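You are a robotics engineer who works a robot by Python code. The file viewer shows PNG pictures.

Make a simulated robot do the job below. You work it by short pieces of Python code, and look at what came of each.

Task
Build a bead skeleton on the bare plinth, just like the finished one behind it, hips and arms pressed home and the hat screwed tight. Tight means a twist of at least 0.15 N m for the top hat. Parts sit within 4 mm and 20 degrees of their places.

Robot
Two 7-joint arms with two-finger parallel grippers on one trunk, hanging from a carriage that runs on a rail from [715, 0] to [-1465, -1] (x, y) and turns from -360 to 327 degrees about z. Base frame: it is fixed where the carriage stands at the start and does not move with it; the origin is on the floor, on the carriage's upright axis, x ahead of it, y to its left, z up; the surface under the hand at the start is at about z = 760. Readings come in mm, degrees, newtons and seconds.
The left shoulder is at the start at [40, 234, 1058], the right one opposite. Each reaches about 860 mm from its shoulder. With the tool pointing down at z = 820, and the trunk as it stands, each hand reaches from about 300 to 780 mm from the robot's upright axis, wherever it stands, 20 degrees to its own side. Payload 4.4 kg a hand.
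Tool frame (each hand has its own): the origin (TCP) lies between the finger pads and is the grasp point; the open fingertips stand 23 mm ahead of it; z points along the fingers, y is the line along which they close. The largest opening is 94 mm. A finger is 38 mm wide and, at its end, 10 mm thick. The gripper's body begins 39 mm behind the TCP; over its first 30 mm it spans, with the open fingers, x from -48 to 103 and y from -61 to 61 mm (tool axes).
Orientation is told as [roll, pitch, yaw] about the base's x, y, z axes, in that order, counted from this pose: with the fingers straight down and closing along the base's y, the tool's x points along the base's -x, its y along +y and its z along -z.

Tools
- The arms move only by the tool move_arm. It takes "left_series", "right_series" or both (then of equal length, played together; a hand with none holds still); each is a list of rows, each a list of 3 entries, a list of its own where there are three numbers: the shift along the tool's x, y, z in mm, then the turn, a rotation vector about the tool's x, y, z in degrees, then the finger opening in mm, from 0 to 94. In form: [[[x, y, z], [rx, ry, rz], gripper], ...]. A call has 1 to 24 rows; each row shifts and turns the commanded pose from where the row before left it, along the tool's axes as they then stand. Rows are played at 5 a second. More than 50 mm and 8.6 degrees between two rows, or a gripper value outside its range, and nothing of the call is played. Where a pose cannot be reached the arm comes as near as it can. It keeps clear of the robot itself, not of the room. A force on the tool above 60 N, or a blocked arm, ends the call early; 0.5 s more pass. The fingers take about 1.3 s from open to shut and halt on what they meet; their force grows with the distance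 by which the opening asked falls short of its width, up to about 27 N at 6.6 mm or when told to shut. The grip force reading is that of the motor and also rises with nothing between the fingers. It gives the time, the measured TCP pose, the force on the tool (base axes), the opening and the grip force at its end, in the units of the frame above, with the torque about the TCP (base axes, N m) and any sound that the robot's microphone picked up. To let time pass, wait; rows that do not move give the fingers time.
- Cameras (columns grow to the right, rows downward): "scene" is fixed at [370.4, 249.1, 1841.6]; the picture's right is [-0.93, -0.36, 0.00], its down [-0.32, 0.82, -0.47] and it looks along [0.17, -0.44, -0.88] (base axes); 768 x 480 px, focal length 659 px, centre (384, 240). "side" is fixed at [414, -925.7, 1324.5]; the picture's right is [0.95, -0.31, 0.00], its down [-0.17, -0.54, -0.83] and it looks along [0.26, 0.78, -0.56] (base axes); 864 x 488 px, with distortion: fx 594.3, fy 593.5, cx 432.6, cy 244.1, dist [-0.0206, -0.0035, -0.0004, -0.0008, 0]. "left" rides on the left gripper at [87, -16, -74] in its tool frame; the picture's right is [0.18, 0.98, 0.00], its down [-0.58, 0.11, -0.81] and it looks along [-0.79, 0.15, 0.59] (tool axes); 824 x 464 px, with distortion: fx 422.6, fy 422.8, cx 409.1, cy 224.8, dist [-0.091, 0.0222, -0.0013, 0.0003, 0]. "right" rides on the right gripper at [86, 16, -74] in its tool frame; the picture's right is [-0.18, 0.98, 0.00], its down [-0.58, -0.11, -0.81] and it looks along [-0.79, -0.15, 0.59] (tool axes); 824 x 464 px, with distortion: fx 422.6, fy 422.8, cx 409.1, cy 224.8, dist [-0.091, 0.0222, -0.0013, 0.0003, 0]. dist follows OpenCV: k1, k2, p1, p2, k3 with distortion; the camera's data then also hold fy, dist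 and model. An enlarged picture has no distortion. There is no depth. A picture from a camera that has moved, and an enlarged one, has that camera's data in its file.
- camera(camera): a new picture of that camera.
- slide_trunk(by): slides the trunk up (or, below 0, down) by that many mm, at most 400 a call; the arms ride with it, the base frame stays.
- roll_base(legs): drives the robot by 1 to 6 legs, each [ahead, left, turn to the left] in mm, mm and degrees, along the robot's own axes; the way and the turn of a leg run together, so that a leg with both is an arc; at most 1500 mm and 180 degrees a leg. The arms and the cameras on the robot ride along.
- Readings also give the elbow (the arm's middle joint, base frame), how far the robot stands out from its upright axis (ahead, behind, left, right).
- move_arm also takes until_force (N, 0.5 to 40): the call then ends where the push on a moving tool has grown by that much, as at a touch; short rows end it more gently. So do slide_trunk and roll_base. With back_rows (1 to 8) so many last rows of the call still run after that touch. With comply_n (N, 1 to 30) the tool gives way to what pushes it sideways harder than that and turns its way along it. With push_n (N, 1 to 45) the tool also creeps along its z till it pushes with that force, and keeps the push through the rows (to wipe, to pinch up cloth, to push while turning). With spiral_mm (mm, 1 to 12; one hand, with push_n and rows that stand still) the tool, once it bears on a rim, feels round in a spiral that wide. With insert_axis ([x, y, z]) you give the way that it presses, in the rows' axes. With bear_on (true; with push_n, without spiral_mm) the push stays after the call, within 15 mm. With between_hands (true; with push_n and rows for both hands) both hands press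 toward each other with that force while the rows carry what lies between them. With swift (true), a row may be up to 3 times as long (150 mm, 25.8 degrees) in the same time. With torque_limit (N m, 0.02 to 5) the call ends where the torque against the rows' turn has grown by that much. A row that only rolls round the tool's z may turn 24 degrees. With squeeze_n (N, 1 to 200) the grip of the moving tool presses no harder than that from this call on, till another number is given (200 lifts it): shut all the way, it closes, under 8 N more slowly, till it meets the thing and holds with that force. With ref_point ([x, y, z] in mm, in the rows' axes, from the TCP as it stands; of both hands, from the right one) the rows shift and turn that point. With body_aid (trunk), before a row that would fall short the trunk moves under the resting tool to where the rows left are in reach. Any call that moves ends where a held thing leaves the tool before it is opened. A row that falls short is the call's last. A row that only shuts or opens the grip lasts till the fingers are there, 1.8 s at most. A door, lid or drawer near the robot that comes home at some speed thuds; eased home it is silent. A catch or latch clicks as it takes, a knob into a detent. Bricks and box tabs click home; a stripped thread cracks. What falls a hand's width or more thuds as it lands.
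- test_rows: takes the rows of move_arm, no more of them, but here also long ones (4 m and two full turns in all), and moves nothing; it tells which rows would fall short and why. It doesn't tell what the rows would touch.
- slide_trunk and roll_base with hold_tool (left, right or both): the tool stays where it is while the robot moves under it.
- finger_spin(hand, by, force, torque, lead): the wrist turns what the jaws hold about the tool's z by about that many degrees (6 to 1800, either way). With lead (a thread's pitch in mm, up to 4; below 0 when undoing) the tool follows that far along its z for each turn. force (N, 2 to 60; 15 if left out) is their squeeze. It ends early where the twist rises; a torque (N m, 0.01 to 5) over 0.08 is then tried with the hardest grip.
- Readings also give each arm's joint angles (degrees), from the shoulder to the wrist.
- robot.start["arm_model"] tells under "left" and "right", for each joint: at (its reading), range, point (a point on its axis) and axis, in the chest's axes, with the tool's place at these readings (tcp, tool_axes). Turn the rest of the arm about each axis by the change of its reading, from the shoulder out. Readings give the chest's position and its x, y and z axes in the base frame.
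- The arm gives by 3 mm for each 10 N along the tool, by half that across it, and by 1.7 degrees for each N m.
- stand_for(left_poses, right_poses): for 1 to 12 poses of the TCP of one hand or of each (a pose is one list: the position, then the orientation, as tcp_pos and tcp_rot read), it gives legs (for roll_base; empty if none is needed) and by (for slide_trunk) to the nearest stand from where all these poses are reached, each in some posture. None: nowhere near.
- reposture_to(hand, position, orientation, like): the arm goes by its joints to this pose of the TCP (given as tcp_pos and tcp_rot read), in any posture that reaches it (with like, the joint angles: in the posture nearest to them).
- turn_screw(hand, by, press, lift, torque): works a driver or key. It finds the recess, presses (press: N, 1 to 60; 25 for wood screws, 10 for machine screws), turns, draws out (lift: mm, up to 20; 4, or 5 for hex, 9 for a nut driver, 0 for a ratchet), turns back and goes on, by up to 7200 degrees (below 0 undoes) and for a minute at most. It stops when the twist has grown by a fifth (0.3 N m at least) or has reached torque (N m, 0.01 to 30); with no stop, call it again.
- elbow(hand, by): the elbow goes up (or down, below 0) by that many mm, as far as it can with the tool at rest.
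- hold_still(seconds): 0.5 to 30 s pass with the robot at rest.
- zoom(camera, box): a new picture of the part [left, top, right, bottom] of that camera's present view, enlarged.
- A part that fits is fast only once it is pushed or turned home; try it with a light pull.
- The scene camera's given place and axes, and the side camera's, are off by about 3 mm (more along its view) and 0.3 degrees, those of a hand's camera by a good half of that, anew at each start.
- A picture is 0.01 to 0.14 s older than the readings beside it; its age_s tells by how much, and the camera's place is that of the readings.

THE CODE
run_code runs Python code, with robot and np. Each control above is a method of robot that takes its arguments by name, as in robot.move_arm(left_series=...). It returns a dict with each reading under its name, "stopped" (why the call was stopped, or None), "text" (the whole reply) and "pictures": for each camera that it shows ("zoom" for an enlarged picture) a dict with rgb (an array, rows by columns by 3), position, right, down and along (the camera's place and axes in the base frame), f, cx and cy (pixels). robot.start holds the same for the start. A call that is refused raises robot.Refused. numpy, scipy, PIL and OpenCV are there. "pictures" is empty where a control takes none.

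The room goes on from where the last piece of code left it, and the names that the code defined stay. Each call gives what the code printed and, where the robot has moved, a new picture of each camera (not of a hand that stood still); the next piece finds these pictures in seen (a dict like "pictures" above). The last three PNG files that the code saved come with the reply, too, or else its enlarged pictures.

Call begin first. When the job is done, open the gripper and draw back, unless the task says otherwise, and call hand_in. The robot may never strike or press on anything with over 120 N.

Request:
begin()

```text
The code runs in /workdir/runs/start0.
time: 0.0
left_tcp_pos: [612.5, 424.1, 1004.6]
left_tcp_rot: [-0.1, -0.1, 0.1]
left_wrist_force: [-0.3, -0.2, 0.0]
left_torque: [-0.03, 0.01, 0.04]
left_finger_gap: 93.8
left_grasp_force: 0.0
left_joint angles: [116.2, 47.1, -118.9, 68.7, 109.5, -88.2, 16.9]
left_elbow: [293.2, 492.0, 1165.2]
right_tcp_pos: [461.0, -417.1, 1054.1]
right_tcp_rot: [0.0, 0.0, 0.1]
right_wrist_force: [0.3, 0.1, -0.3]
right_torque: [0.01, 0.02, 0.0]
right_finger_gap: 94.1
right_grasp_force: 0.0
right_joint angles: [91.1, 67.5, -65.0, 103.3, 96.8, -115.2, 37.3]
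right_elbow: [210.6, -568.6, 1075.9]
trunk travel left (down, up): [-275.0, 495.0]
robot x, y, heading: [1.8, 0.1, 0.3]
stands out: [662.0, 94.0, 568.0, 646.0]
chest position: [-1.1, -0.0, 1057.5]
chest axes: [[1.0, 0.0, 0.0], [0.0, 1.0, 0.0], [0.0, 0.0, 1.0]]
at 0 s; pictures: scene, right, left, side
```

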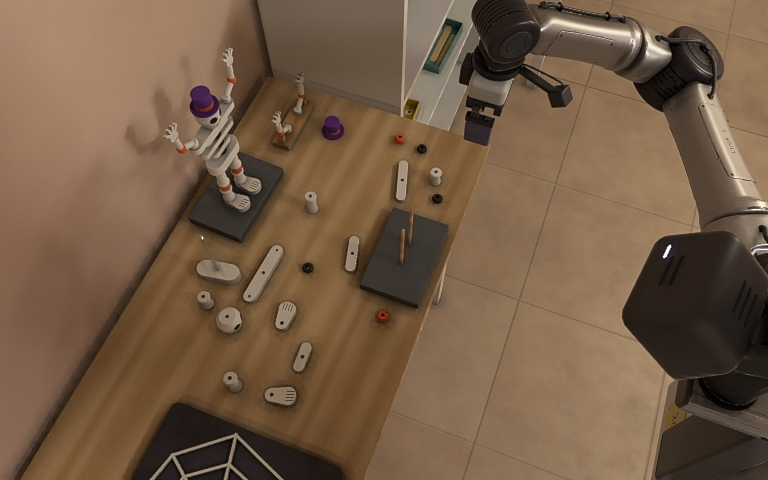

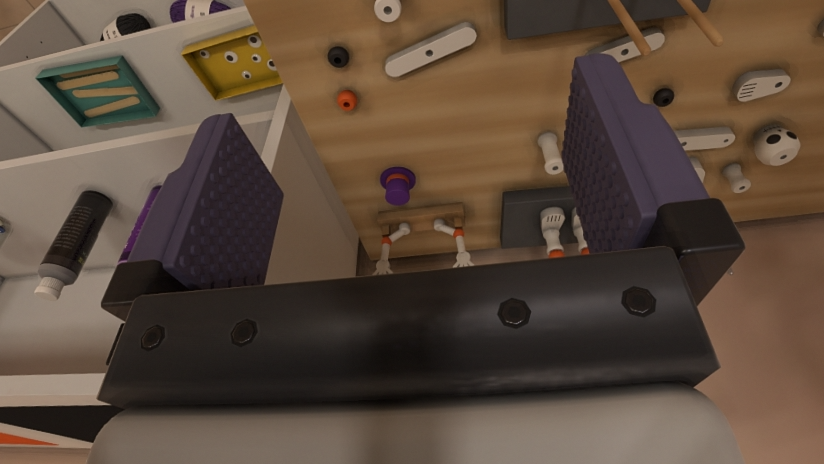

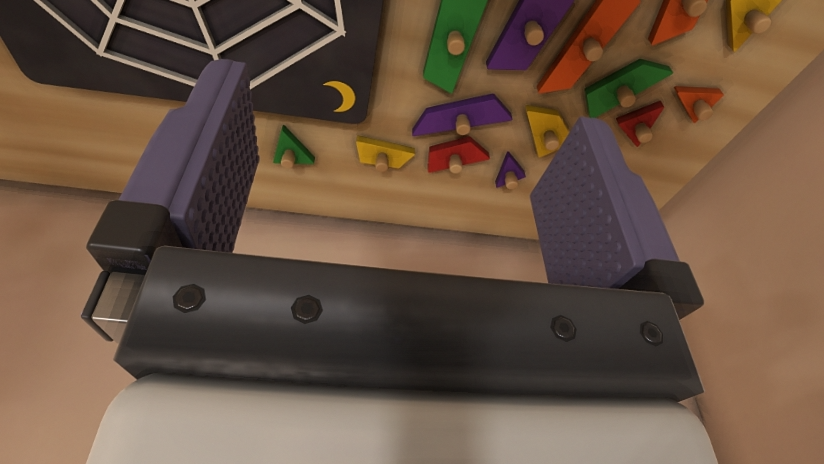

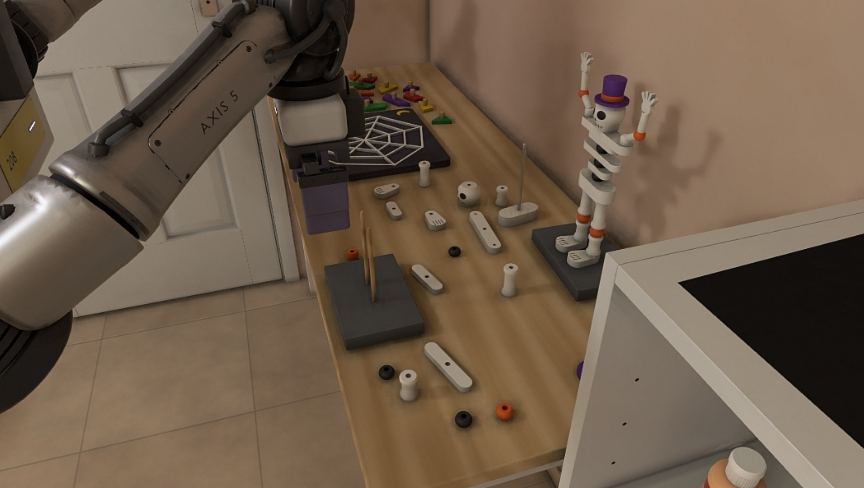

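```python
import json
print(robot.start.keys())
print(robot.start["arm_model"])
for k,v in robot.start["pictures"].items():
    print(k, {a:(b if a!='rgb' else b.shape) for a,b in v.items()})
from PIL import Image
def sv(p,name): Image.fromarray(p['rgb']).save(name)
r=robot.zoom(camera="side",box=[520,40,700,310]); print(r['text']); sv(r['pictures']['zoom'],'z1.png')
r=robot.zoom(camera="scene",box=[150,35,350,250]); sv(r['pictures']['zoom'],'z2.png')
r=robot.zoom(camera="scene",box=[180,220,400,420]); sv(r['pictures']['zoom'],'z3.png')
print({a:(b if a!='rgb' else b.shape) for a,b in r['pictures']['zoom'].items()})
```

```text
dict_keys(['stopped', 'text', 'time', 'left_tcp_pos', 'left_tcp_rot', 'left_wrist_force', 'left_torque', 'left_finger_gap', 'left_grasp_force', 'left_joint angles', 'left_elbow', 'right_tcp_pos', 'right_tcp_rot', 'right_wrist_force', 'right_torque', 'right_finger_gap', 'right_grasp_force', 'right_joint angles', 'right_elbow', 'trunk travel left (down, up)', 'robot x, y, heading', 'stands out', 'chest position', 'chest axes', 'pictures', 'arm_model'])
{'left': {'at': [116.19, 47.09, -118.86, 68.74, 109.53, -88.21, 16.94], 'range': [[-66.0, 170.0], [-23.0, 147.0], [-147.0, 147.0], [2.0, 144.0], [-164.0, 164.0], [-115.0, 115.0], [-172.0, 172.0]], 'point': [[40.0, 161.4, 0.0], [40.0, 234.4, 0.0], [108.6, 316.6, 33.8], [293.5, 490.0, 107.9], [402.0, 487.9, 115.1], [613.7, 423.6, 108.3], [613.7, 423.6, 53.3]], 'axis': [[0.0, -1.0, 0.0], [-0.4414, 0.0, 0.8973], [-0.611, -0.7324, -0.3005], [0.0693, 0.3287, -0.9419], [-0.9565, 0.2902, 0.0309], [-0.2903, -0.9569, -0.0003], [-0.0004, -0.0002, 1.0]], 'slides': [False, False, False, False, False, False, False], 'tcp': [613.7, 423.7, -53.7], 'tool_axes': [[-1.0, -0.0012, -0.0004], [-0.0012, 1.0, 0.0002], [0.0004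, 0.0002, -1.0]]}, 'right': {'at': [91.1, 67.48, -65.02, 103.26, 96.78, -115.17, 37.34], 'range': [[-66.0, 170.0], [-23.0, 147.0], [-147.0, 147.0], [2.0, 144.0], [-164.0, 164.0], [-115.0, 115.0], [-172.0, 172.0]], 'point': [[40.0, -161.4, 0.0], [40.0, -234.3, 0.0], [83.0, -338.1, 0.8], [209.3, -569.4, 16.5], [301.8, -537.8, 64.1], [461.0, -416.1, 158.1], [461.0, -416.2, 103.1]], 'axis': [[0.0, -1.0, 0.0], [0.0192, 0.0, -0.9998], [0.3829, -0.9238, 0.0073], [-0.4074, -0.1617, 0.8988], [0.7191, 0.5498, 0.4249], [0.6071, -0.7946, 0.0008], [0.0002, -0.0008, -1.0]], 'slides': [False, False, False, False, False, False, False], 'tcp': [461.0, -416.2, -3.9], 'tool_axes': [[-1.0, -0.0007, -0.0002], [-0.0007, 1.0, -0.0008], [0.0002, -0.0008, -1.0]]}}
scene {'position': array([ 370.4,  249.1, 1841.6]), 'right': array([-0.9314, -0.3639,  0.    ]), 'down': array([-0.3207,  0.8209, -0.4726]), 'along': array([ 0.172 , -0.4402, -0.8813]), 'f': 659.4, 'cx': 384.0, 'cy': 240.0, 'age_s': 0.043, 'rgb': (480, 768, 3)}
right {'position': array([ 374.1, -401.1, 1129.3]), 'right': array([ 0.1838,  0.9829, -0.0011]), 'down': array([ 0.5823, -0.108 ,  0.8057]), 'along': array([ 0.7919, -0.1488, -0.5922]), 'f': 422.6, 'cx': 409.1, 'cy': 224.8, 'fy': 422.8, 'dist': array([-0.091 ,  0.0222, -0.0013,  0.0003,  0.    ]), 'model': 'radial', 'age_s': 0.028, 'rgb': (464, 824, 3)}
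left {'position': array([ 526.9,  408. , 1077.4]), 'right': array([-1.849e-01,  9.827e-01,  9.000e-04]), 'down': array([0.5814, 0.1087, 0.8063]), 'along': array([ 0.7924,  0.1496, -0.5915]), 'f': 422.6, 'cx': 409.1, 'cy': 224.8, 'fy': 422.8, 'dist': array([-0.091 ,  0.0222, -0.0013,  0.0003,  0.    ]), 'model': 'radial', 'age_s': 0.03, 'rgb': (464, 824, 3)}
side {'position': array([ 414. , -925.7, 1324.5]), 'right': array([ 0.9509, -0.3096,  0.    ]), 'down': array([-0.1749, -0.537 , -0.8253]), 'along': array([ 0.2555,  0.7847, -0.5648]), 'f': 594.3, 'cx': 432.6, 'cy': 244.1, 'fy': 593.5, 'dist': array([-0.0206, -0.0035, -0.0004, -0.0008,  0.    ]), 'model': 'radial', 'age_s': 0.096, 'rgb': (488, 864, 3)}
1.79 times; it has an f, cx and cy of its own
{'position': array([ 370.4,  249.1, 1841.6]), 'right': array([-0.9314, -0.3639,  0.    ]), 'down': array([-0.3207,  0.8209, -0.4726]), 'along': array([ 0.172 , -0.4402, -0.8813]), 'f': 1582.5, 'cx': 609.6, 'cy': 48.0, 'age_s': 0.043, 'rgb': (480, 768, 3)}
at 0 s; pictures: z1.png, z2.png, z3.png
```

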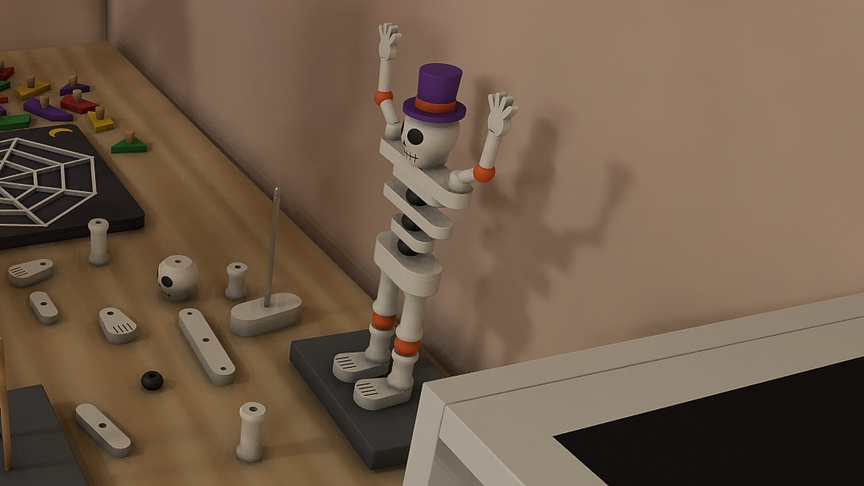

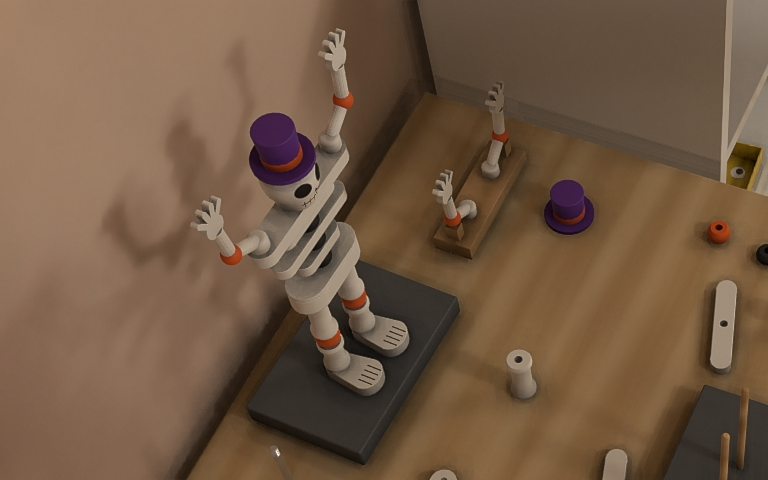

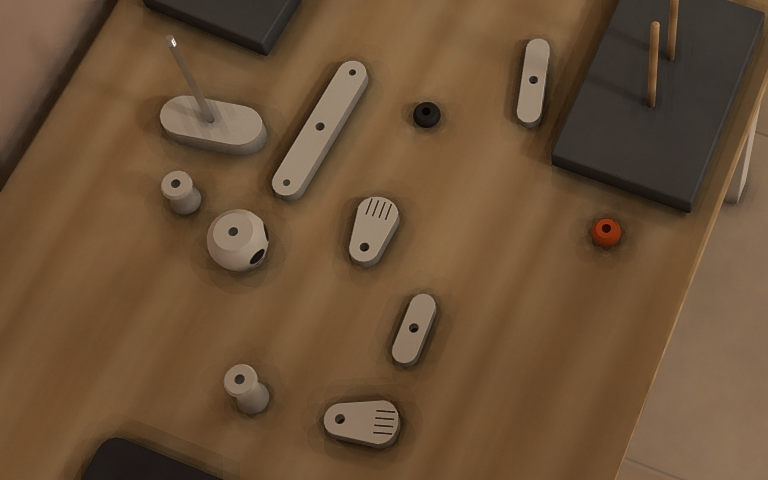

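```python
r=robot.zoom(camera="side",box=[560,45,660,165]); sv(r['pictures']['zoom'],'z1.png')
r=robot.zoom(camera="side",box=[540,110,660,200]); sv(r['pictures']['zoom'],'z2.png')
r=robot.zoom(camera="side",box=[530,185,650,275]); sv(r['pictures']['zoom'],'z3.png')
```

```text
at 0 s; pictures: z1.png, z2.png, z3.png
```

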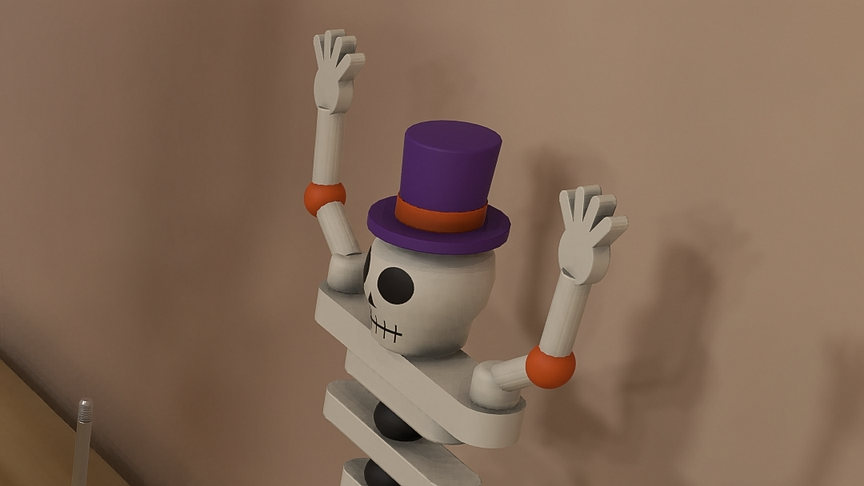

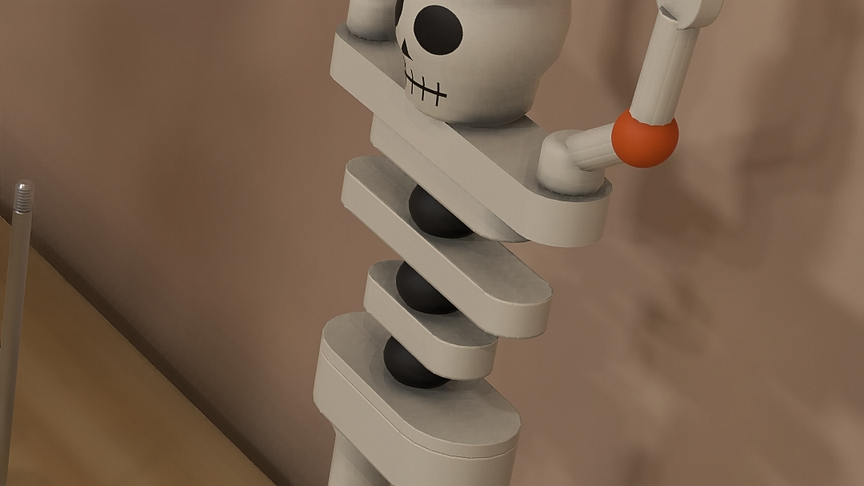

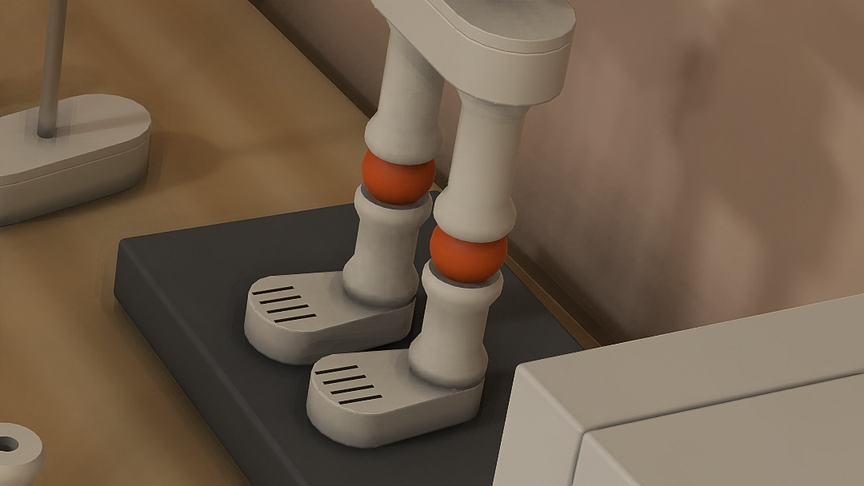

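```python
r=robot.zoom(camera="scene",box=[245,60,365,160]); sv(r['pictures']['zoom'],'z1.png')
r=robot.zoom(camera="scene",box=[330,120,470,330]); sv(r['pictures']['zoom'],'z2.png')
r=robot.zoom(camera="side",box=[360,135,560,265]); sv(r['pictures']['zoom'],'z3.png')
```

```text
at 0 s; pictures: z1.png, z2.png, z3.png
```

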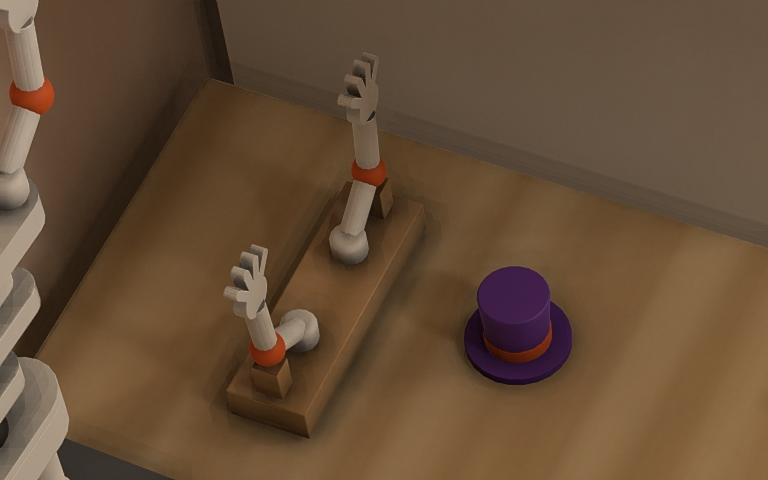

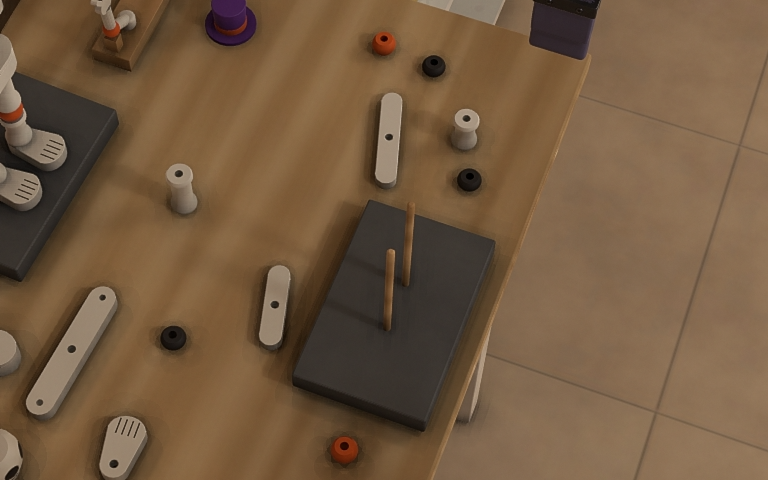

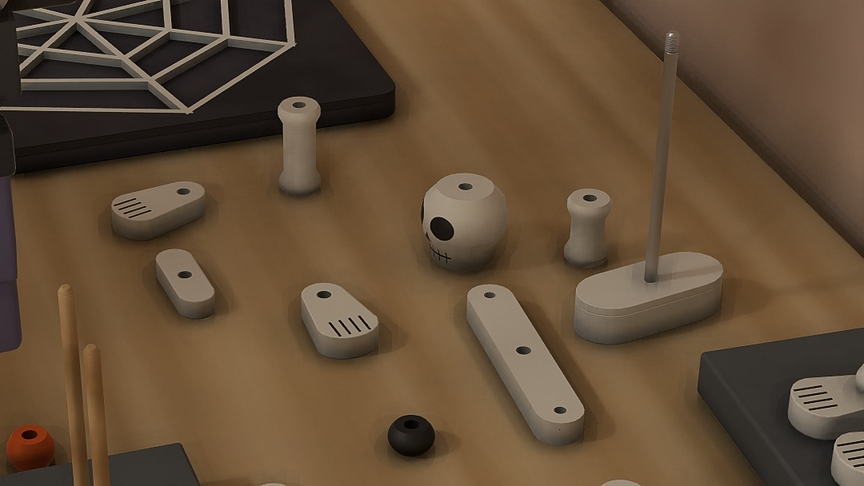

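```python
import cv2
from scipy.spatial.transform import Rotation as Rot
np.set_printoptions(precision=2,suppress=True,linewidth=150)
def K_(p): return np.array([[p['f'],0,p['cx']],[0,p.get('fy',p['f']),p['cy']],[0,0,1.]])
def Rc(p):
    M=np.array([p['right'],p['down'],p['along']]).T
    U,_,V=np.linalg.svd(M); return U@V
def ray(p,uv):
    d=np.array(p['dist'],float) if 'dist' in p and p['dist'] is not None else np.zeros(5)
    n=cv2.undistortPointsIter(np.array([[uv]],float),K_(p),d,None,None,(3,50,1e-9))[0,0]
    v=Rc(p)@np.array([n[0],n[1],1.]); return np.array(p['position'],float),v/np.linalg.norm(v)
def proj(p,X):
    X=np.atleast_2d(np.array(X,float)); c=(X-p['position'])@Rc(p)
    d=np.array(p['dist'],float) if 'dist' in p and p['dist'] is not None else np.zeros(5)
    return cv2.projectPoints(c,np.zeros(3),np.zeros(3),K_(p),d)[0].reshape(-1,2)
def onz(p,uv,z):
    o,v=ray(p,uv); return o+v*(z-o[2])/v[2]
def tri(obs):
    A=np.zeros((3,3));b=np.zeros(3);rs=[ray(p,uv) for p,uv in obs]
    for o,v in rs:
        P=np.eye(3)-np.outer(v,v);A+=P;b+=P@o
    X=np.linalg.solve(A,b)
    return X,[round(float(np.linalg.norm(np.cross(X-o,v))),2) for o,v in rs]
def Z(cam,box,name=None):
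    p=robot.zoom(camera=cam,box=[int(round(b)) for b in box])['pictures']['zoom']
    if name: sv(p,name)
    return p
S0=robot.start['pictures']['scene']; D0=robot.start['pictures']['side']
sA=Z('scene',[180,220,400,420]); sB=Z('scene',[330,120,470,330]); sC=Z('scene',[150,35,350,250]); dA=Z('side',[360,135,560,265])
pts={'footA_hole':[(sA,(340,419)),(dA,(183,191))],
'footB_hole':[(sA,(364,247)),(dA,(324,294))],
'ribS':[(sA,(414,328)),(dA,(185,274))],
'thighA':[(sA,(240,379)),(dA,(299,104))],
'skull':[(sA,(233,231)),(dA,(466,186))],
'shinA':[(sA,(175,183)),(dA,(590,197))],
'spine_tip':[(sA,(171,38)),(dA,(673,33))],
'spine_base':[(sA,(210,120)),(dA,(651,280))],
'sh_mid':[(sA,(320,127)),(dA,(524,350))],
'sh_a':[(sA,(286,183)),(dA,(489,295))],
'sh_b':[(sA,(352,72)),(dA,(560,410))],
'blackA':[(sA,(427,111)),(dA,(411,424))],
'orangeA':[(sA,(606,228)),(dA,(29,434))],
'rodL':[(sB,(391,251)),(dA,(66,286))],
'rodR':[(sB,(411,204)),(dA,(92,346))],
'ribM':[(sB,(275,304)),(D0,(427,277))],
'ribL':[(sB,(389,137)),(D0,(447,364))],
'thighB':[(sB,(179,173)),(D0,(511,267))],
'shinB':[(sB,(466,118)),(D0,(408,376))],
'blackB':[(sB,(470,176)),(D0,(386,368))],
'blackC':[(sB,(434,62)),(D0,(463,415))],
'orangeB':[(sB,(384,39)),(D0,(505,407))],
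'pl1':[(sB,(369,201)),(D0,(424,321))],
'pl2':[(sB,(495,241)),(D0,(345,337))],
'pl3':[(sB,(424,421)),(D0,(325,266))],
'pl4':[(sB,(293,378)),(D0,(393,255))],
}
P0={}
for k,o in pts.items():
    X,e=tri(o);P0[k]=X;print(k,X,e)
Z('side',[250,70,390,250],'z1.png')
Z('scene',[440,20,590,160],'z2.png')
Z('side',[310,200,450,360],'z3.png')
```

```text
footA_hole [648.95  48.73 773.99] [3.51, 3.51]
footB_hole [687.03 -69.82 774.  ] [3.05, 3.05]
ribS [629.32 -28.46 772.15] [3.5, 3.5]
thighA [713.55  55.32 810.03] [3.61, 3.61]
skull [769.84 -39.02 801.91] [3.16, 3.16]
shinA [827.83 -58.31 796.04] [2.92, 2.92]
spine_tip [ 833.05 -118.16  908.44] [3.2, 3.2]
spine_base [ 834.66 -117.08  781.12] [2.87, 2.87]
sh_mid [ 758.94 -144.34  773.6 ] [3.1, 3.1]
sh_a [761.71 -94.37 773.56] [2.81, 2.81]
sh_b [ 756.07 -194.48  773.95] [2.51, 2.51]
blackA [ 689.63 -184.98  774.41] [2.92, 2.92]
orangeA [ 529.84 -144.93  777.46] [2.78, 2.78]
rodL [ 533.03 -245.7   909.17] [2.57, 2.57]
rodR [ 533.13 -287.33  908.96] [2.44, 2.44]
ribM [ 625.82 -239.89  771.51] [2.54, 2.54]
ribL [ 595.95 -421.15  772.06] [1.61, 1.61]
thighB [ 733.89 -303.54  810.54] [2.18, 2.18]
shinB [ 537.65 -447.08  796.  ] [1.46, 1.46]
blackB [ 519.34 -407.15  775.57] [2.1, 2.1]
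blackC [ 586.06 -506.05  775.35] [1.48, 1.48]
orangeB [ 635.3  -512.12  777.53] [2.05, 2.05]
pl1 [ 587.28 -348.64  785.38] [2.43, 2.43]
pl2 [ 479.33 -348.87  787.74] [2.59, 2.59]
pl3 [ 480.2  -182.56  785.36] [3.36, 3.36]
pl4 [ 587.12 -181.47  781.29] [3.68, 3.68]
at 0 s; pictures: z1.png, z2.png, z3.png
```

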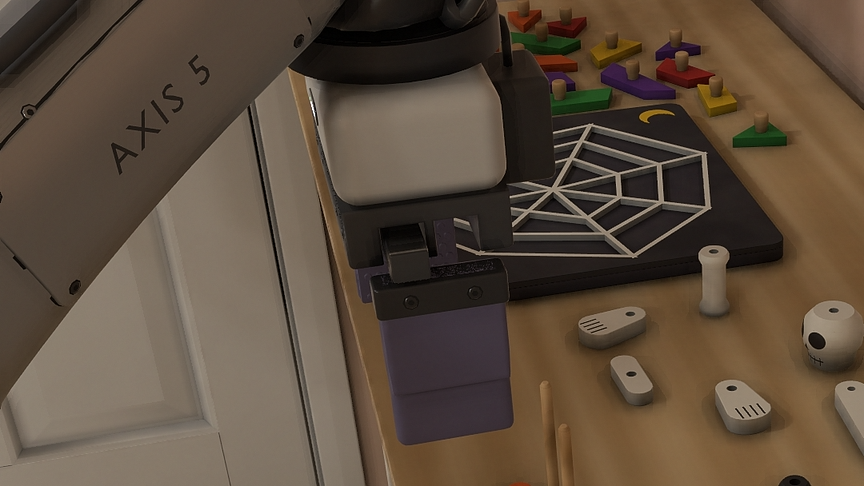

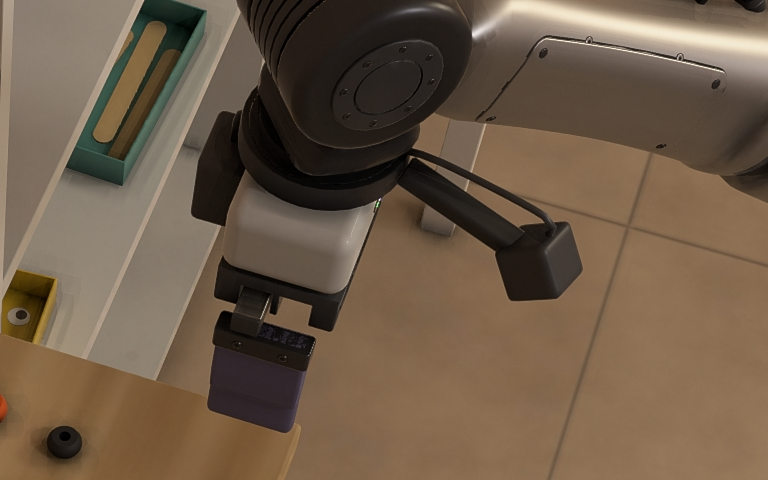

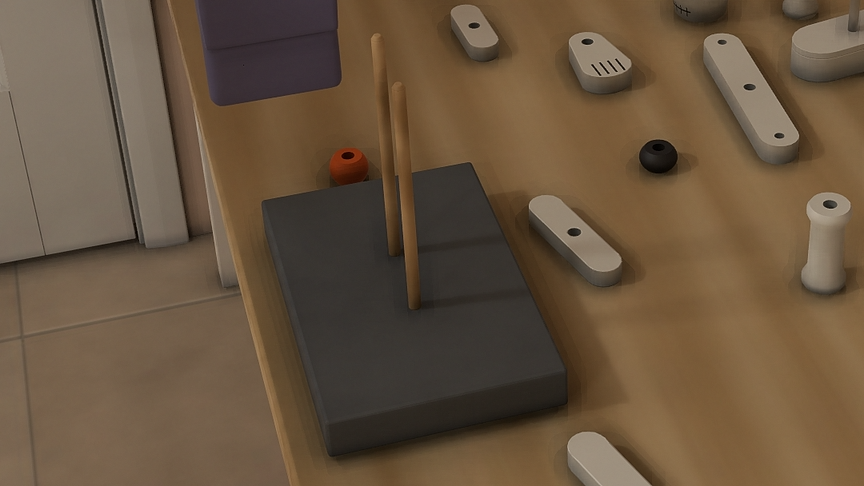

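```python
dM=Z('side',[520,40,700,310]); dT=Z('side',[560,45,660,165]); dR=Z('side',[540,110,660,200]); dL=Z('side',[530,185,650,275])
sD=Z('scene',[245,60,365,160])
pts={'m_hat_top':[(sC,(273,131)),(dT,(453,136))],
'm_elbowR':[(sC,(343,101)),(dT,(550,367))],
'm_elbowL':[(sC,(232,254)),(dT,(324,198))],
'm_handR':[(sC,(336,55)),(dT,(585,255))],
'm_handL':[(sC,(210,222)),(dT,(334,90))],
'm_tipR':[(sC,(338,31)),(dT,(585,188))],
'm_shR':[(sC,(330,140)),(dT,(493,383))],
'm_shL':[(sC,(258,241)),(dT,(347,272))],
'm_kneeR':[(sC,(354,298)),(dL,(468,252))],
'm_kneeL':[(sC,(328,338)),(dL,(398,173))],
'm_pl':[(sC,(364,456)),(dL,(120,241))],
}
for k,o in pts.items():
    X,e=tri(o);P0[k]=X;print(k,X,e)
print('hat',onz(sD,(513,295),795),onz(sD,(518,338),764))
print('stand',[onz(sD,u,772) for u in [(228,395),(307,421),(424,204)]])
print('balls',onz(sD,(299,330),785),onz(sD,(349,244),785))
print('cab',onz(S0,(403,117),760),onz(S0,(272,77),760),'table',onz(S0,(489,147),760),onz(S0,(365,478),760),onz(S0,(22,478),760))
for zc in (1000,1050,1100): print('cabtop',onz(D0,(607,252),zc))
AM=robot.start['arm_model']
def fk(hand,q,allp=False):
    m=AM[hand];T=np.eye(4);ps=[]
    for i in range(7):
        p=np.array(m['point'][i]);a=np.array(m['axis'][i]);a=a/np.linalg.norm(a)
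        ps.append(T[:3,:3]@p+T[:3,3])
        R=Rot.from_rotvec(a*np.radians(q[i]-m['at'][i])).as_matrix()
        A=np.eye(4);A[:3,:3]=R;A[:3,3]=p-R@p
        T=T@A
    pos=T[:3,:3]@np.array(m['tcp'])+T[:3,3];R=T[:3,:3]@np.array(m['tool_axes']).T
    return (pos,R,ps) if allp else (pos,R)
R0=np.diag([-1.,1,-1])
def rpy2R(r): return Rot.from_euler('xyz',r,degrees=True).as_matrix()@R0
def R2rpy(R): return Rot.from_matrix(R@R0.T).as_euler('xyz',degrees=True)
def toolR(az,a):
    # tool z heads to azimuth az, a degrees below level; camera on the upper side
    az=np.radians(az);a=np.radians(a)
    h=np.array([np.cos(az),np.sin(az),0]);up=np.array([0,0,1.])
    z=h*np.cos(a)-up*np.sin(a);x=h*np.sin(a)+up*np.cos(a)
    return np.array([x,np.cross(z,x),z]).T
from scipy.optimize import least_squares
def ik(hand,pos,R,q0,chest=(0,0,1057.5),head=0,w=0.02):
    C=Rot.from_euler('z',head,degrees=True).as_matrix()
    p=C.T@(np.array(pos)-np.array(chest));Rr=C.T@R
    rg=np.array(AM[hand]['range']);q0=np.clip(q0,rg[:,0]+1,rg[:,1]-1)
    def f(q):
        a,B=fk(hand,q)
        return np.r_[a-p,Rot.from_matrix(B@Rr.T).as_rotvec()*200,w*(q-q0)]
    s=least_squares(f,q0,bounds=(rg[:,0],rg[:,1]))
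    return s.x,np.linalg.norm(s.fun[:6])
print(R2rpy(toolR(0,30)))
rng=np.random.default_rng(0)
rg=np.array(AM['right']['range'])
for i in range(14):
    q,e=ik('right',(533,-266,850),toolR(0,30),rng.uniform(rg[:,0],rg[:,1]),w=0.005)
    if e<1: print(q,round(e,2),fk('right',q,True)[2][3]+[0,0,1057.5])
```

```text
m_hat_top [ 876.21 -273.95 1064.45] [2.31, 2.31]
m_elbowR [ 872.97 -349.6  1016.31] [1.92, 1.92]
m_elbowL [ 879.83 -198.9  1017.28] [2.11, 2.11]
m_handR [ 872.37 -356.46 1055.99] [1.02, 1.02]
m_handL [ 881.19 -194.8  1055.91] [0.85, 0.85]
m_tipR [ 866.16 -358.75 1078.64] [0.25, 0.25]
m_shR [ 873.4  -323.91 1000.27] [1.19, 1.19]
m_shL [ 878.17 -224.47  999.65] [1.2, 1.2]
m_kneeR [ 875.81 -294.36  836.85] [2.71, 2.71]
m_kneeL [ 877.78 -251.9   837.03] [3.16, 3.16]
m_pl [ 824.8  -187.5   783.96] [4.57, 4.57]
hat [ 768.98 -485.57  795.  ] [ 769.68 -487.08  764.  ]
stand [array([ 867.47, -410.5 ,  772.  ]), array([ 831.14, -410.43,  772.  ]), array([ 833.21, -533.02,  772.  ])]
balls [ 848.51 -443.36  785.  ] [ 848.26 -492.21  785.  ]
cab [ 649.92 -574.29  760.  ] [ 949.74 -573.34  760.  ] table [ 461.88 -565.99  760.  ] [455.82 111.91 760.  ] [954.03 306.55 760.  ]
cabtop [ 714.32 -538.86 1000.  ]
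cabtop [ 668.04 -598.46 1050.  ]
cabtop [ 621.77 -658.07 1100.  ]
[  0.  60. 180.]
[  36.31   53.93  -48.03  126.02   12.06  -69.79 -117.89] 0.0 [ 198.53 -523.37  877.12]
[ 73.51  61.09 -93.89 126.02  11.14 -64.96 -92.86] 0.0 [ 239.17 -547.06  996.34]
at 0 s; pictures: 020_zoom.png, 021_zoom.png, 022_zoom.png
```

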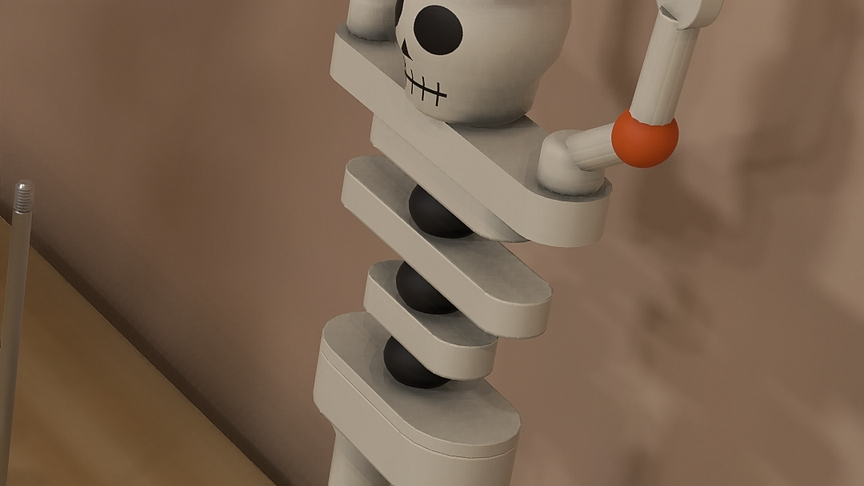

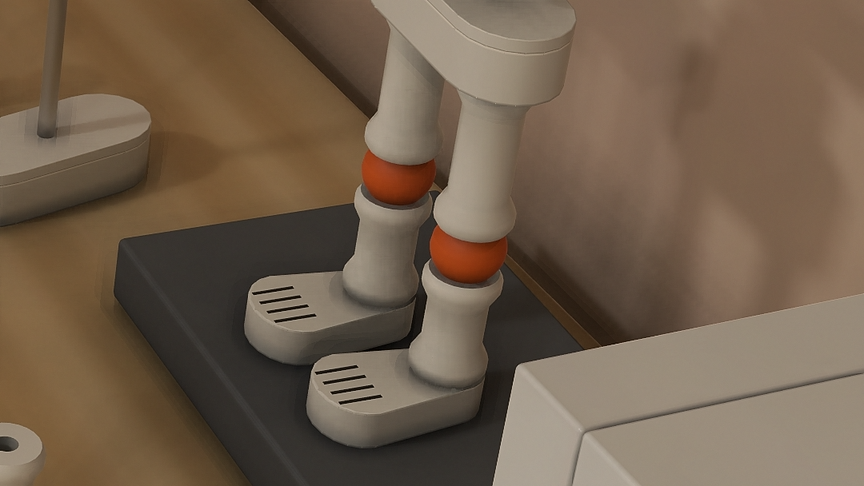

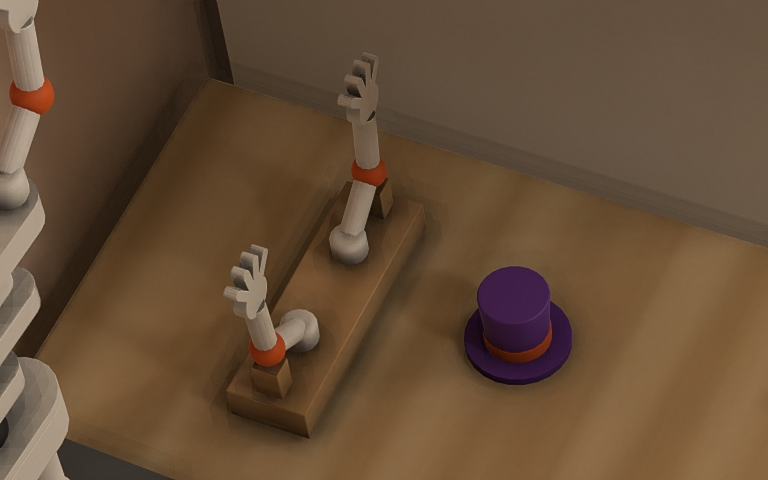

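```python
ST={'r':robot.start}
GR={'left':94,'right':94}
def upd(r):
    ST['r']=r
    if r.get('stopped'): print('STOPPED:',r['stopped'])
    for ln in r['text'].split('\n'):
        l=ln.lower()
        if any(w in l for w in ('sound','heard','click','thud','short','crack','microphone','slid','left the')): print('  !!',ln)
    return r
def pose(h='right',r=None):
    r=r or ST['r']; return np.array(r[h+'_tcp_pos'],float),rpy2R(r[h+'_tcp_rot'])
def show(h='right'):
    r=ST['r'];print(h,'t',r['time'],'pos',r[h+'_tcp_pos'],'rot',r[h+'_tcp_rot'],'F',r[h+'_wrist_force'],'T',r[h+'_torque'],'gap',r[h+'_finger_gap'],'gf',r[h+'_grasp_force'],'q',r[h+'_joint angles'],'elb',r[h+'_elbow'])
def mkrows(p0,R0_,p1,R1,g,step=30,astep=6,ease=True,nmin=1):
    rv=Rot.from_matrix(R0_.T@R1).as_rotvec()
    n=max(nmin,int(np.ceil(max(np.linalg.norm(p1-p0)/step,np.degrees(np.linalg.norm(rv))/astep))))
    w=np.ones(n)
    if ease and n>=2: w=np.r_[0.5,np.ones(n-1),0.5]
    s=np.r_[0,np.cumsum(w)/w.sum()];rows=[]
    for i in range(len(w)):
        Ri=R0_@Rot.from_rotvec(rv*s[i]).as_matrix()
        rows.append([(Ri.T@((p1-p0)*(s[i+1]-s[i]))).tolist(),np.degrees(rv*(s[i+1]-s[i])).tolist(),float(g)])
    return rows
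def play(h,rows,**kw):
    r=None
    for i in range(0,len(rows),24):
        r=upd(robot.move_arm(**{h+'_series':rows[i:i+24]},**kw))
        if r.get('stopped'): break
    return r
def goto(h,p=None,R=None,g=None,step=30,astep=6,ease=True,**kw):
    p0,Ra=pose(h)
    if g is not None: GR[h]=g
    p=p0 if p is None else np.array(p,float); R=Ra if R is None else R
    return play(h,mkrows(p0,Ra,p,R,GR[h],step,astep,ease),**kw)
def rel(h,d,g=None,step=30,**kw):
    p0,Ra=pose(h); return goto(h,p0+np.array(d,float),Ra,g,step,**kw)
def test(h,wps):
    p0,Ra=pose(h);rows=[]
    for p,R in wps:
        p=np.array(p,float)
        rows.append([(Ra.T@(p-p0)).tolist(),np.degrees(Rot.from_matrix(Ra.T@R).as_rotvec()).tolist(),float(GR[h])]);p0,Ra=p,R
    return robot.test_rows(**{h+'_series':rows})['text']
def cam(c): return robot.camera(camera=c)['pictures'][c]
Rt=rpy2R([0,-22,10])
print(test('right',[((600,-270,1090),Rt)]))
r=goto('right',(600,-270,1090),Rt);print(r['text'])
```

```text
every row is in reach
time: 2.0
left_tcp_pos: [612.5, 424.1, 1004.5]
left_tcp_rot: [-0.1, -0.1, 0.1]
left_wrist_force: [-0.1, 0.1, 0.0]
left_torque: [-0.02, 0.02, -0.01]
left_finger_gap: 93.8
left_grasp_force: 0.1
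left_joint angles: [116.1, 47.1, -118.9, 68.8, 109.5, -88.1, 17.0]
left_elbow: [294.8, 488.6, 1166.8]
right_tcp_pos: [600.9, -267.7, 1089.0]
right_tcp_rot: [0.2, -21.7, 9.9]
right_wrist_force: [-0.3, -0.1, -0.7]
right_torque: [0.01, 0.03, -0.01]
right_finger_gap: 94.1
right_grasp_force: 0.0
right_joint angles: [98.1, 45.6, -72.4, 91.6, 83.5, -95.5, 35.0]
right_elbow: [319.9, -482.7, 1108.0]
right joints allow a turn about the tool's z of: [140.0, -200.0]
trunk travel left (down, up): [-275.0, 495.0]
robot x, y, heading: [1.8, 0.1, 0.3]
stands out: [662.0, 94.0, 568.0, 560.0]
chest position: [0.1, 0.0, 1058.3]
chest axes: [[1.0, 0.0, 0.0], [0.0, 1.0, 0.0], [0.0, 0.0, 1.0]]
at 2 s; pictures: scene, right, side
```

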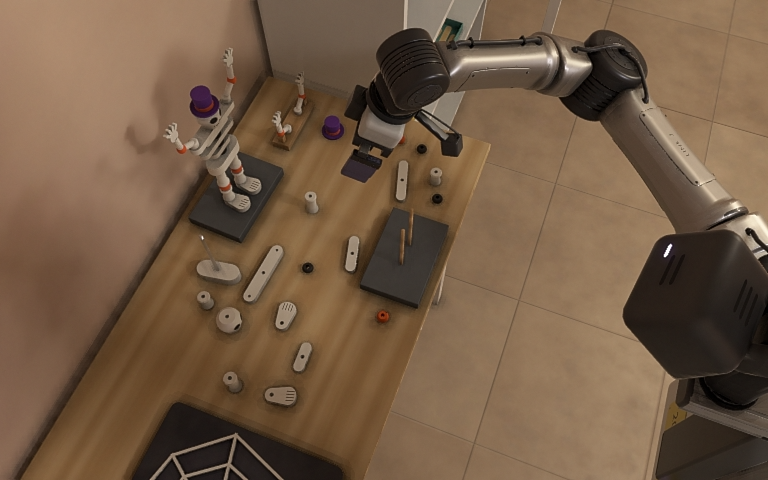

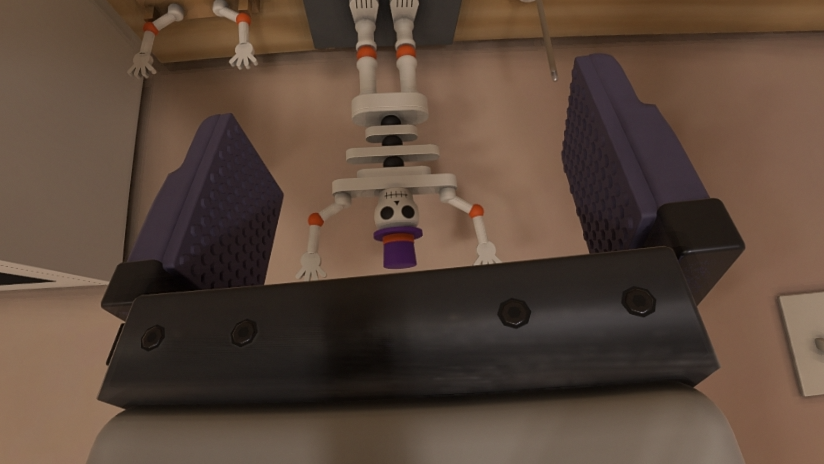

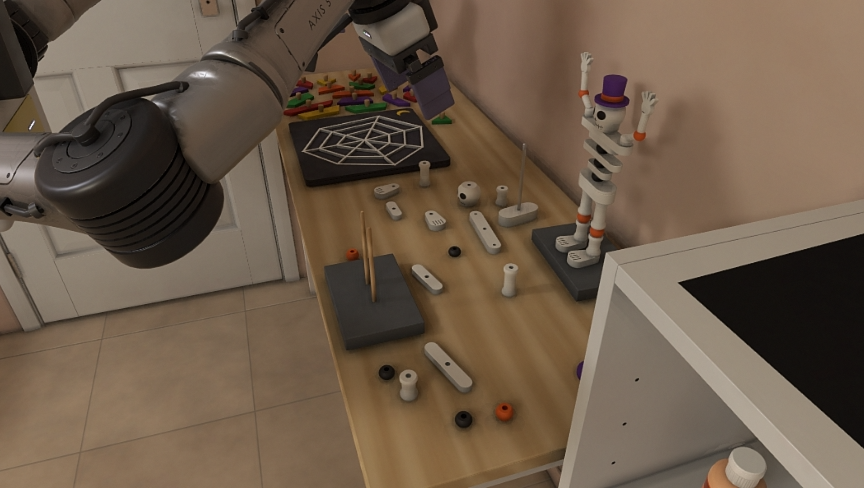

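```python
r=goto('right',(660,-262,1010),rpy2R([0,-22,10]));show()
hM1=Z('right',[270,0,530,146],'z1.png'); hM2=Z('right',[270,130,530,276],'z2.png'); hM3=Z('right',[100,0,360,146],'z3.png')
```

```text
right t 3.4 pos [660.5, -263.9, 1010.5] rot [-0.3, -22.4, 10.2] F [0.0, -0.3, -0.5] T [0.01, -0.03, -0.04] gap 94.1 gf 0.0 q [90.8, 40.9, -74.7, 82.3, 76.9, -86.7, 29.9] elb [343.3, -457.7, 1073.9]
at 3 s; pictures: scene, right, side, z1.png, z2.png, z3.png
```

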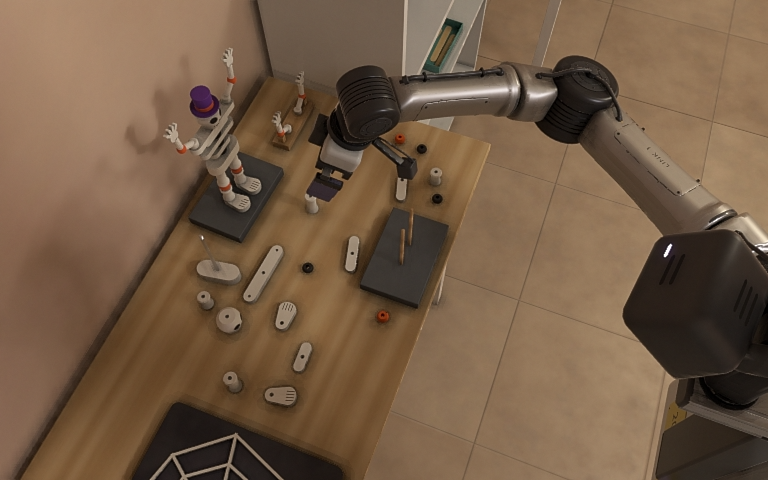

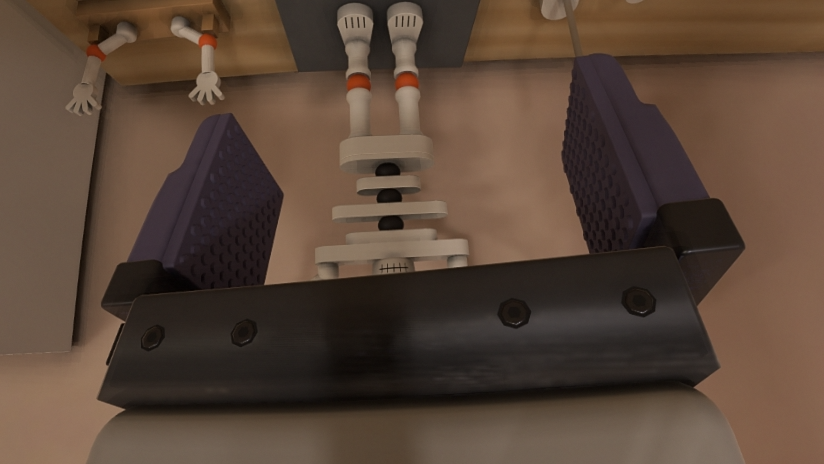

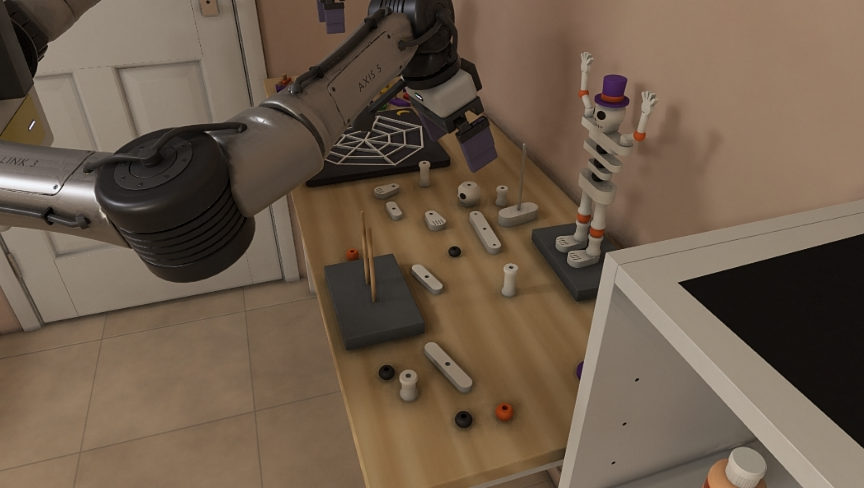

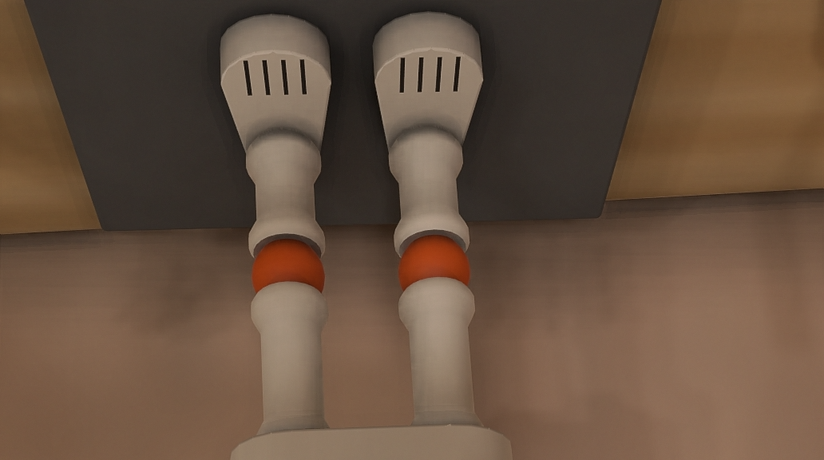

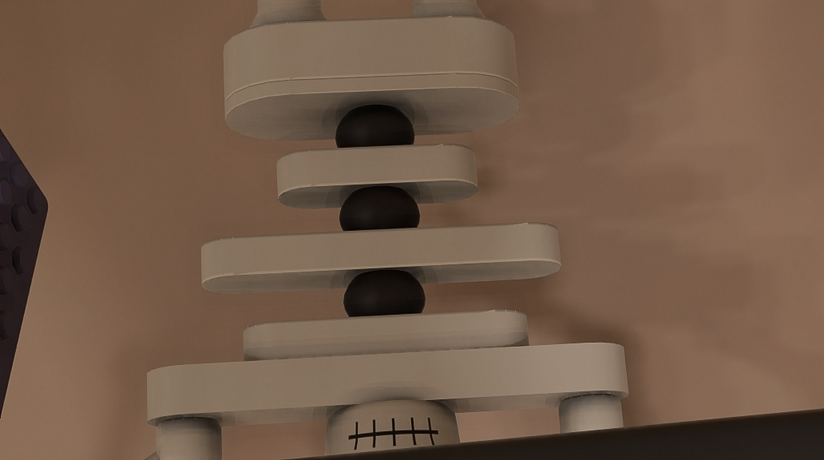

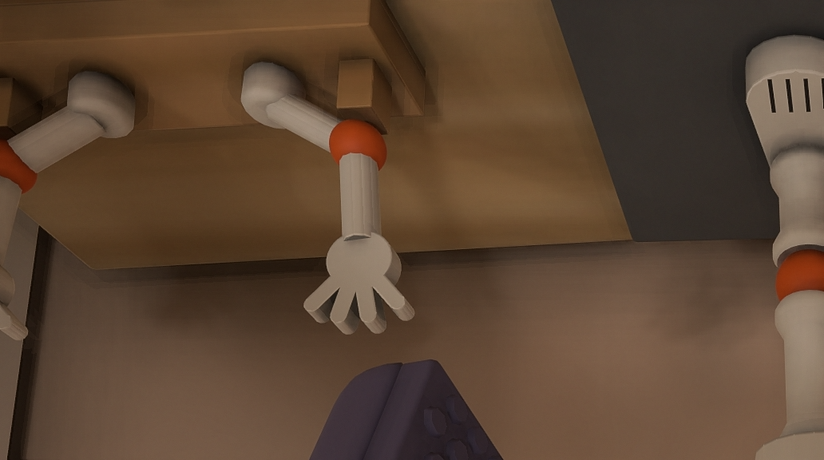

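```python
r=goto('right',(520,-300,1130),rpy2R([0,-10,10]));show()
qA=np.array([73.5,61.1,-93.9,126,11.1,-65,-92.9])
q,e=ik('right',(580,-280,1080),toolR(0,35),qA);print(q,e)
q0=np.array(ST['r']['right_joint angles'])
for s in np.linspace(0,1,6):
    p,R,ps=fk('right',q0+(q-q0)*s,True);print(p+[0,0,1057.5],ps[3]+[0,0,1057.5],p+R@[86,16,-74]+[0,0,1057.5])
```

```text
right t 5.5 pos [518.7, -300.4, 1131.2] rot [0.0, -9.9, 10.0] F [0.2, 0.5, 0.0] T [0.0, 0.04, 0.02] gap 94.1 gf 0.0 q [109.6, 51.7, -79.0, 96.9, 99.9, -106.5, 37.7] elb [280.2, -506.3, 1148.9]
[  97.55   58.17  -79.61  116.06   53.96  -74.18 -119.26] 0.011298716387203265
[ 518.3  -299.15 1130.98] [ 279.32 -509.18 1149.09] [ 419.58 -300.25 1189.13]
[ 537.24 -299.71 1112.28] [ 277.   -514.89 1137.04] [ 442.37 -344.05 1158.75]
[ 553.73 -299.   1098.14] [ 273.98 -520.45 1125.31] [ 484.07 -375.01 1148.13]
[ 566.9  -295.96 1088.42] [ 270.28 -525.87 1113.96] [ 530.25 -379.12 1158.2 ]
[ 575.93 -289.79 1082.62] [ 265.93 -531.13 1103.02] [ 562.91 -350.57 1178.87]
[ 580. -280. 1080.] [ 260.97 -536.25 1092.53] [ 568.7  -296.   1192.89]
at 5 s; pictures: scene, right, side
```

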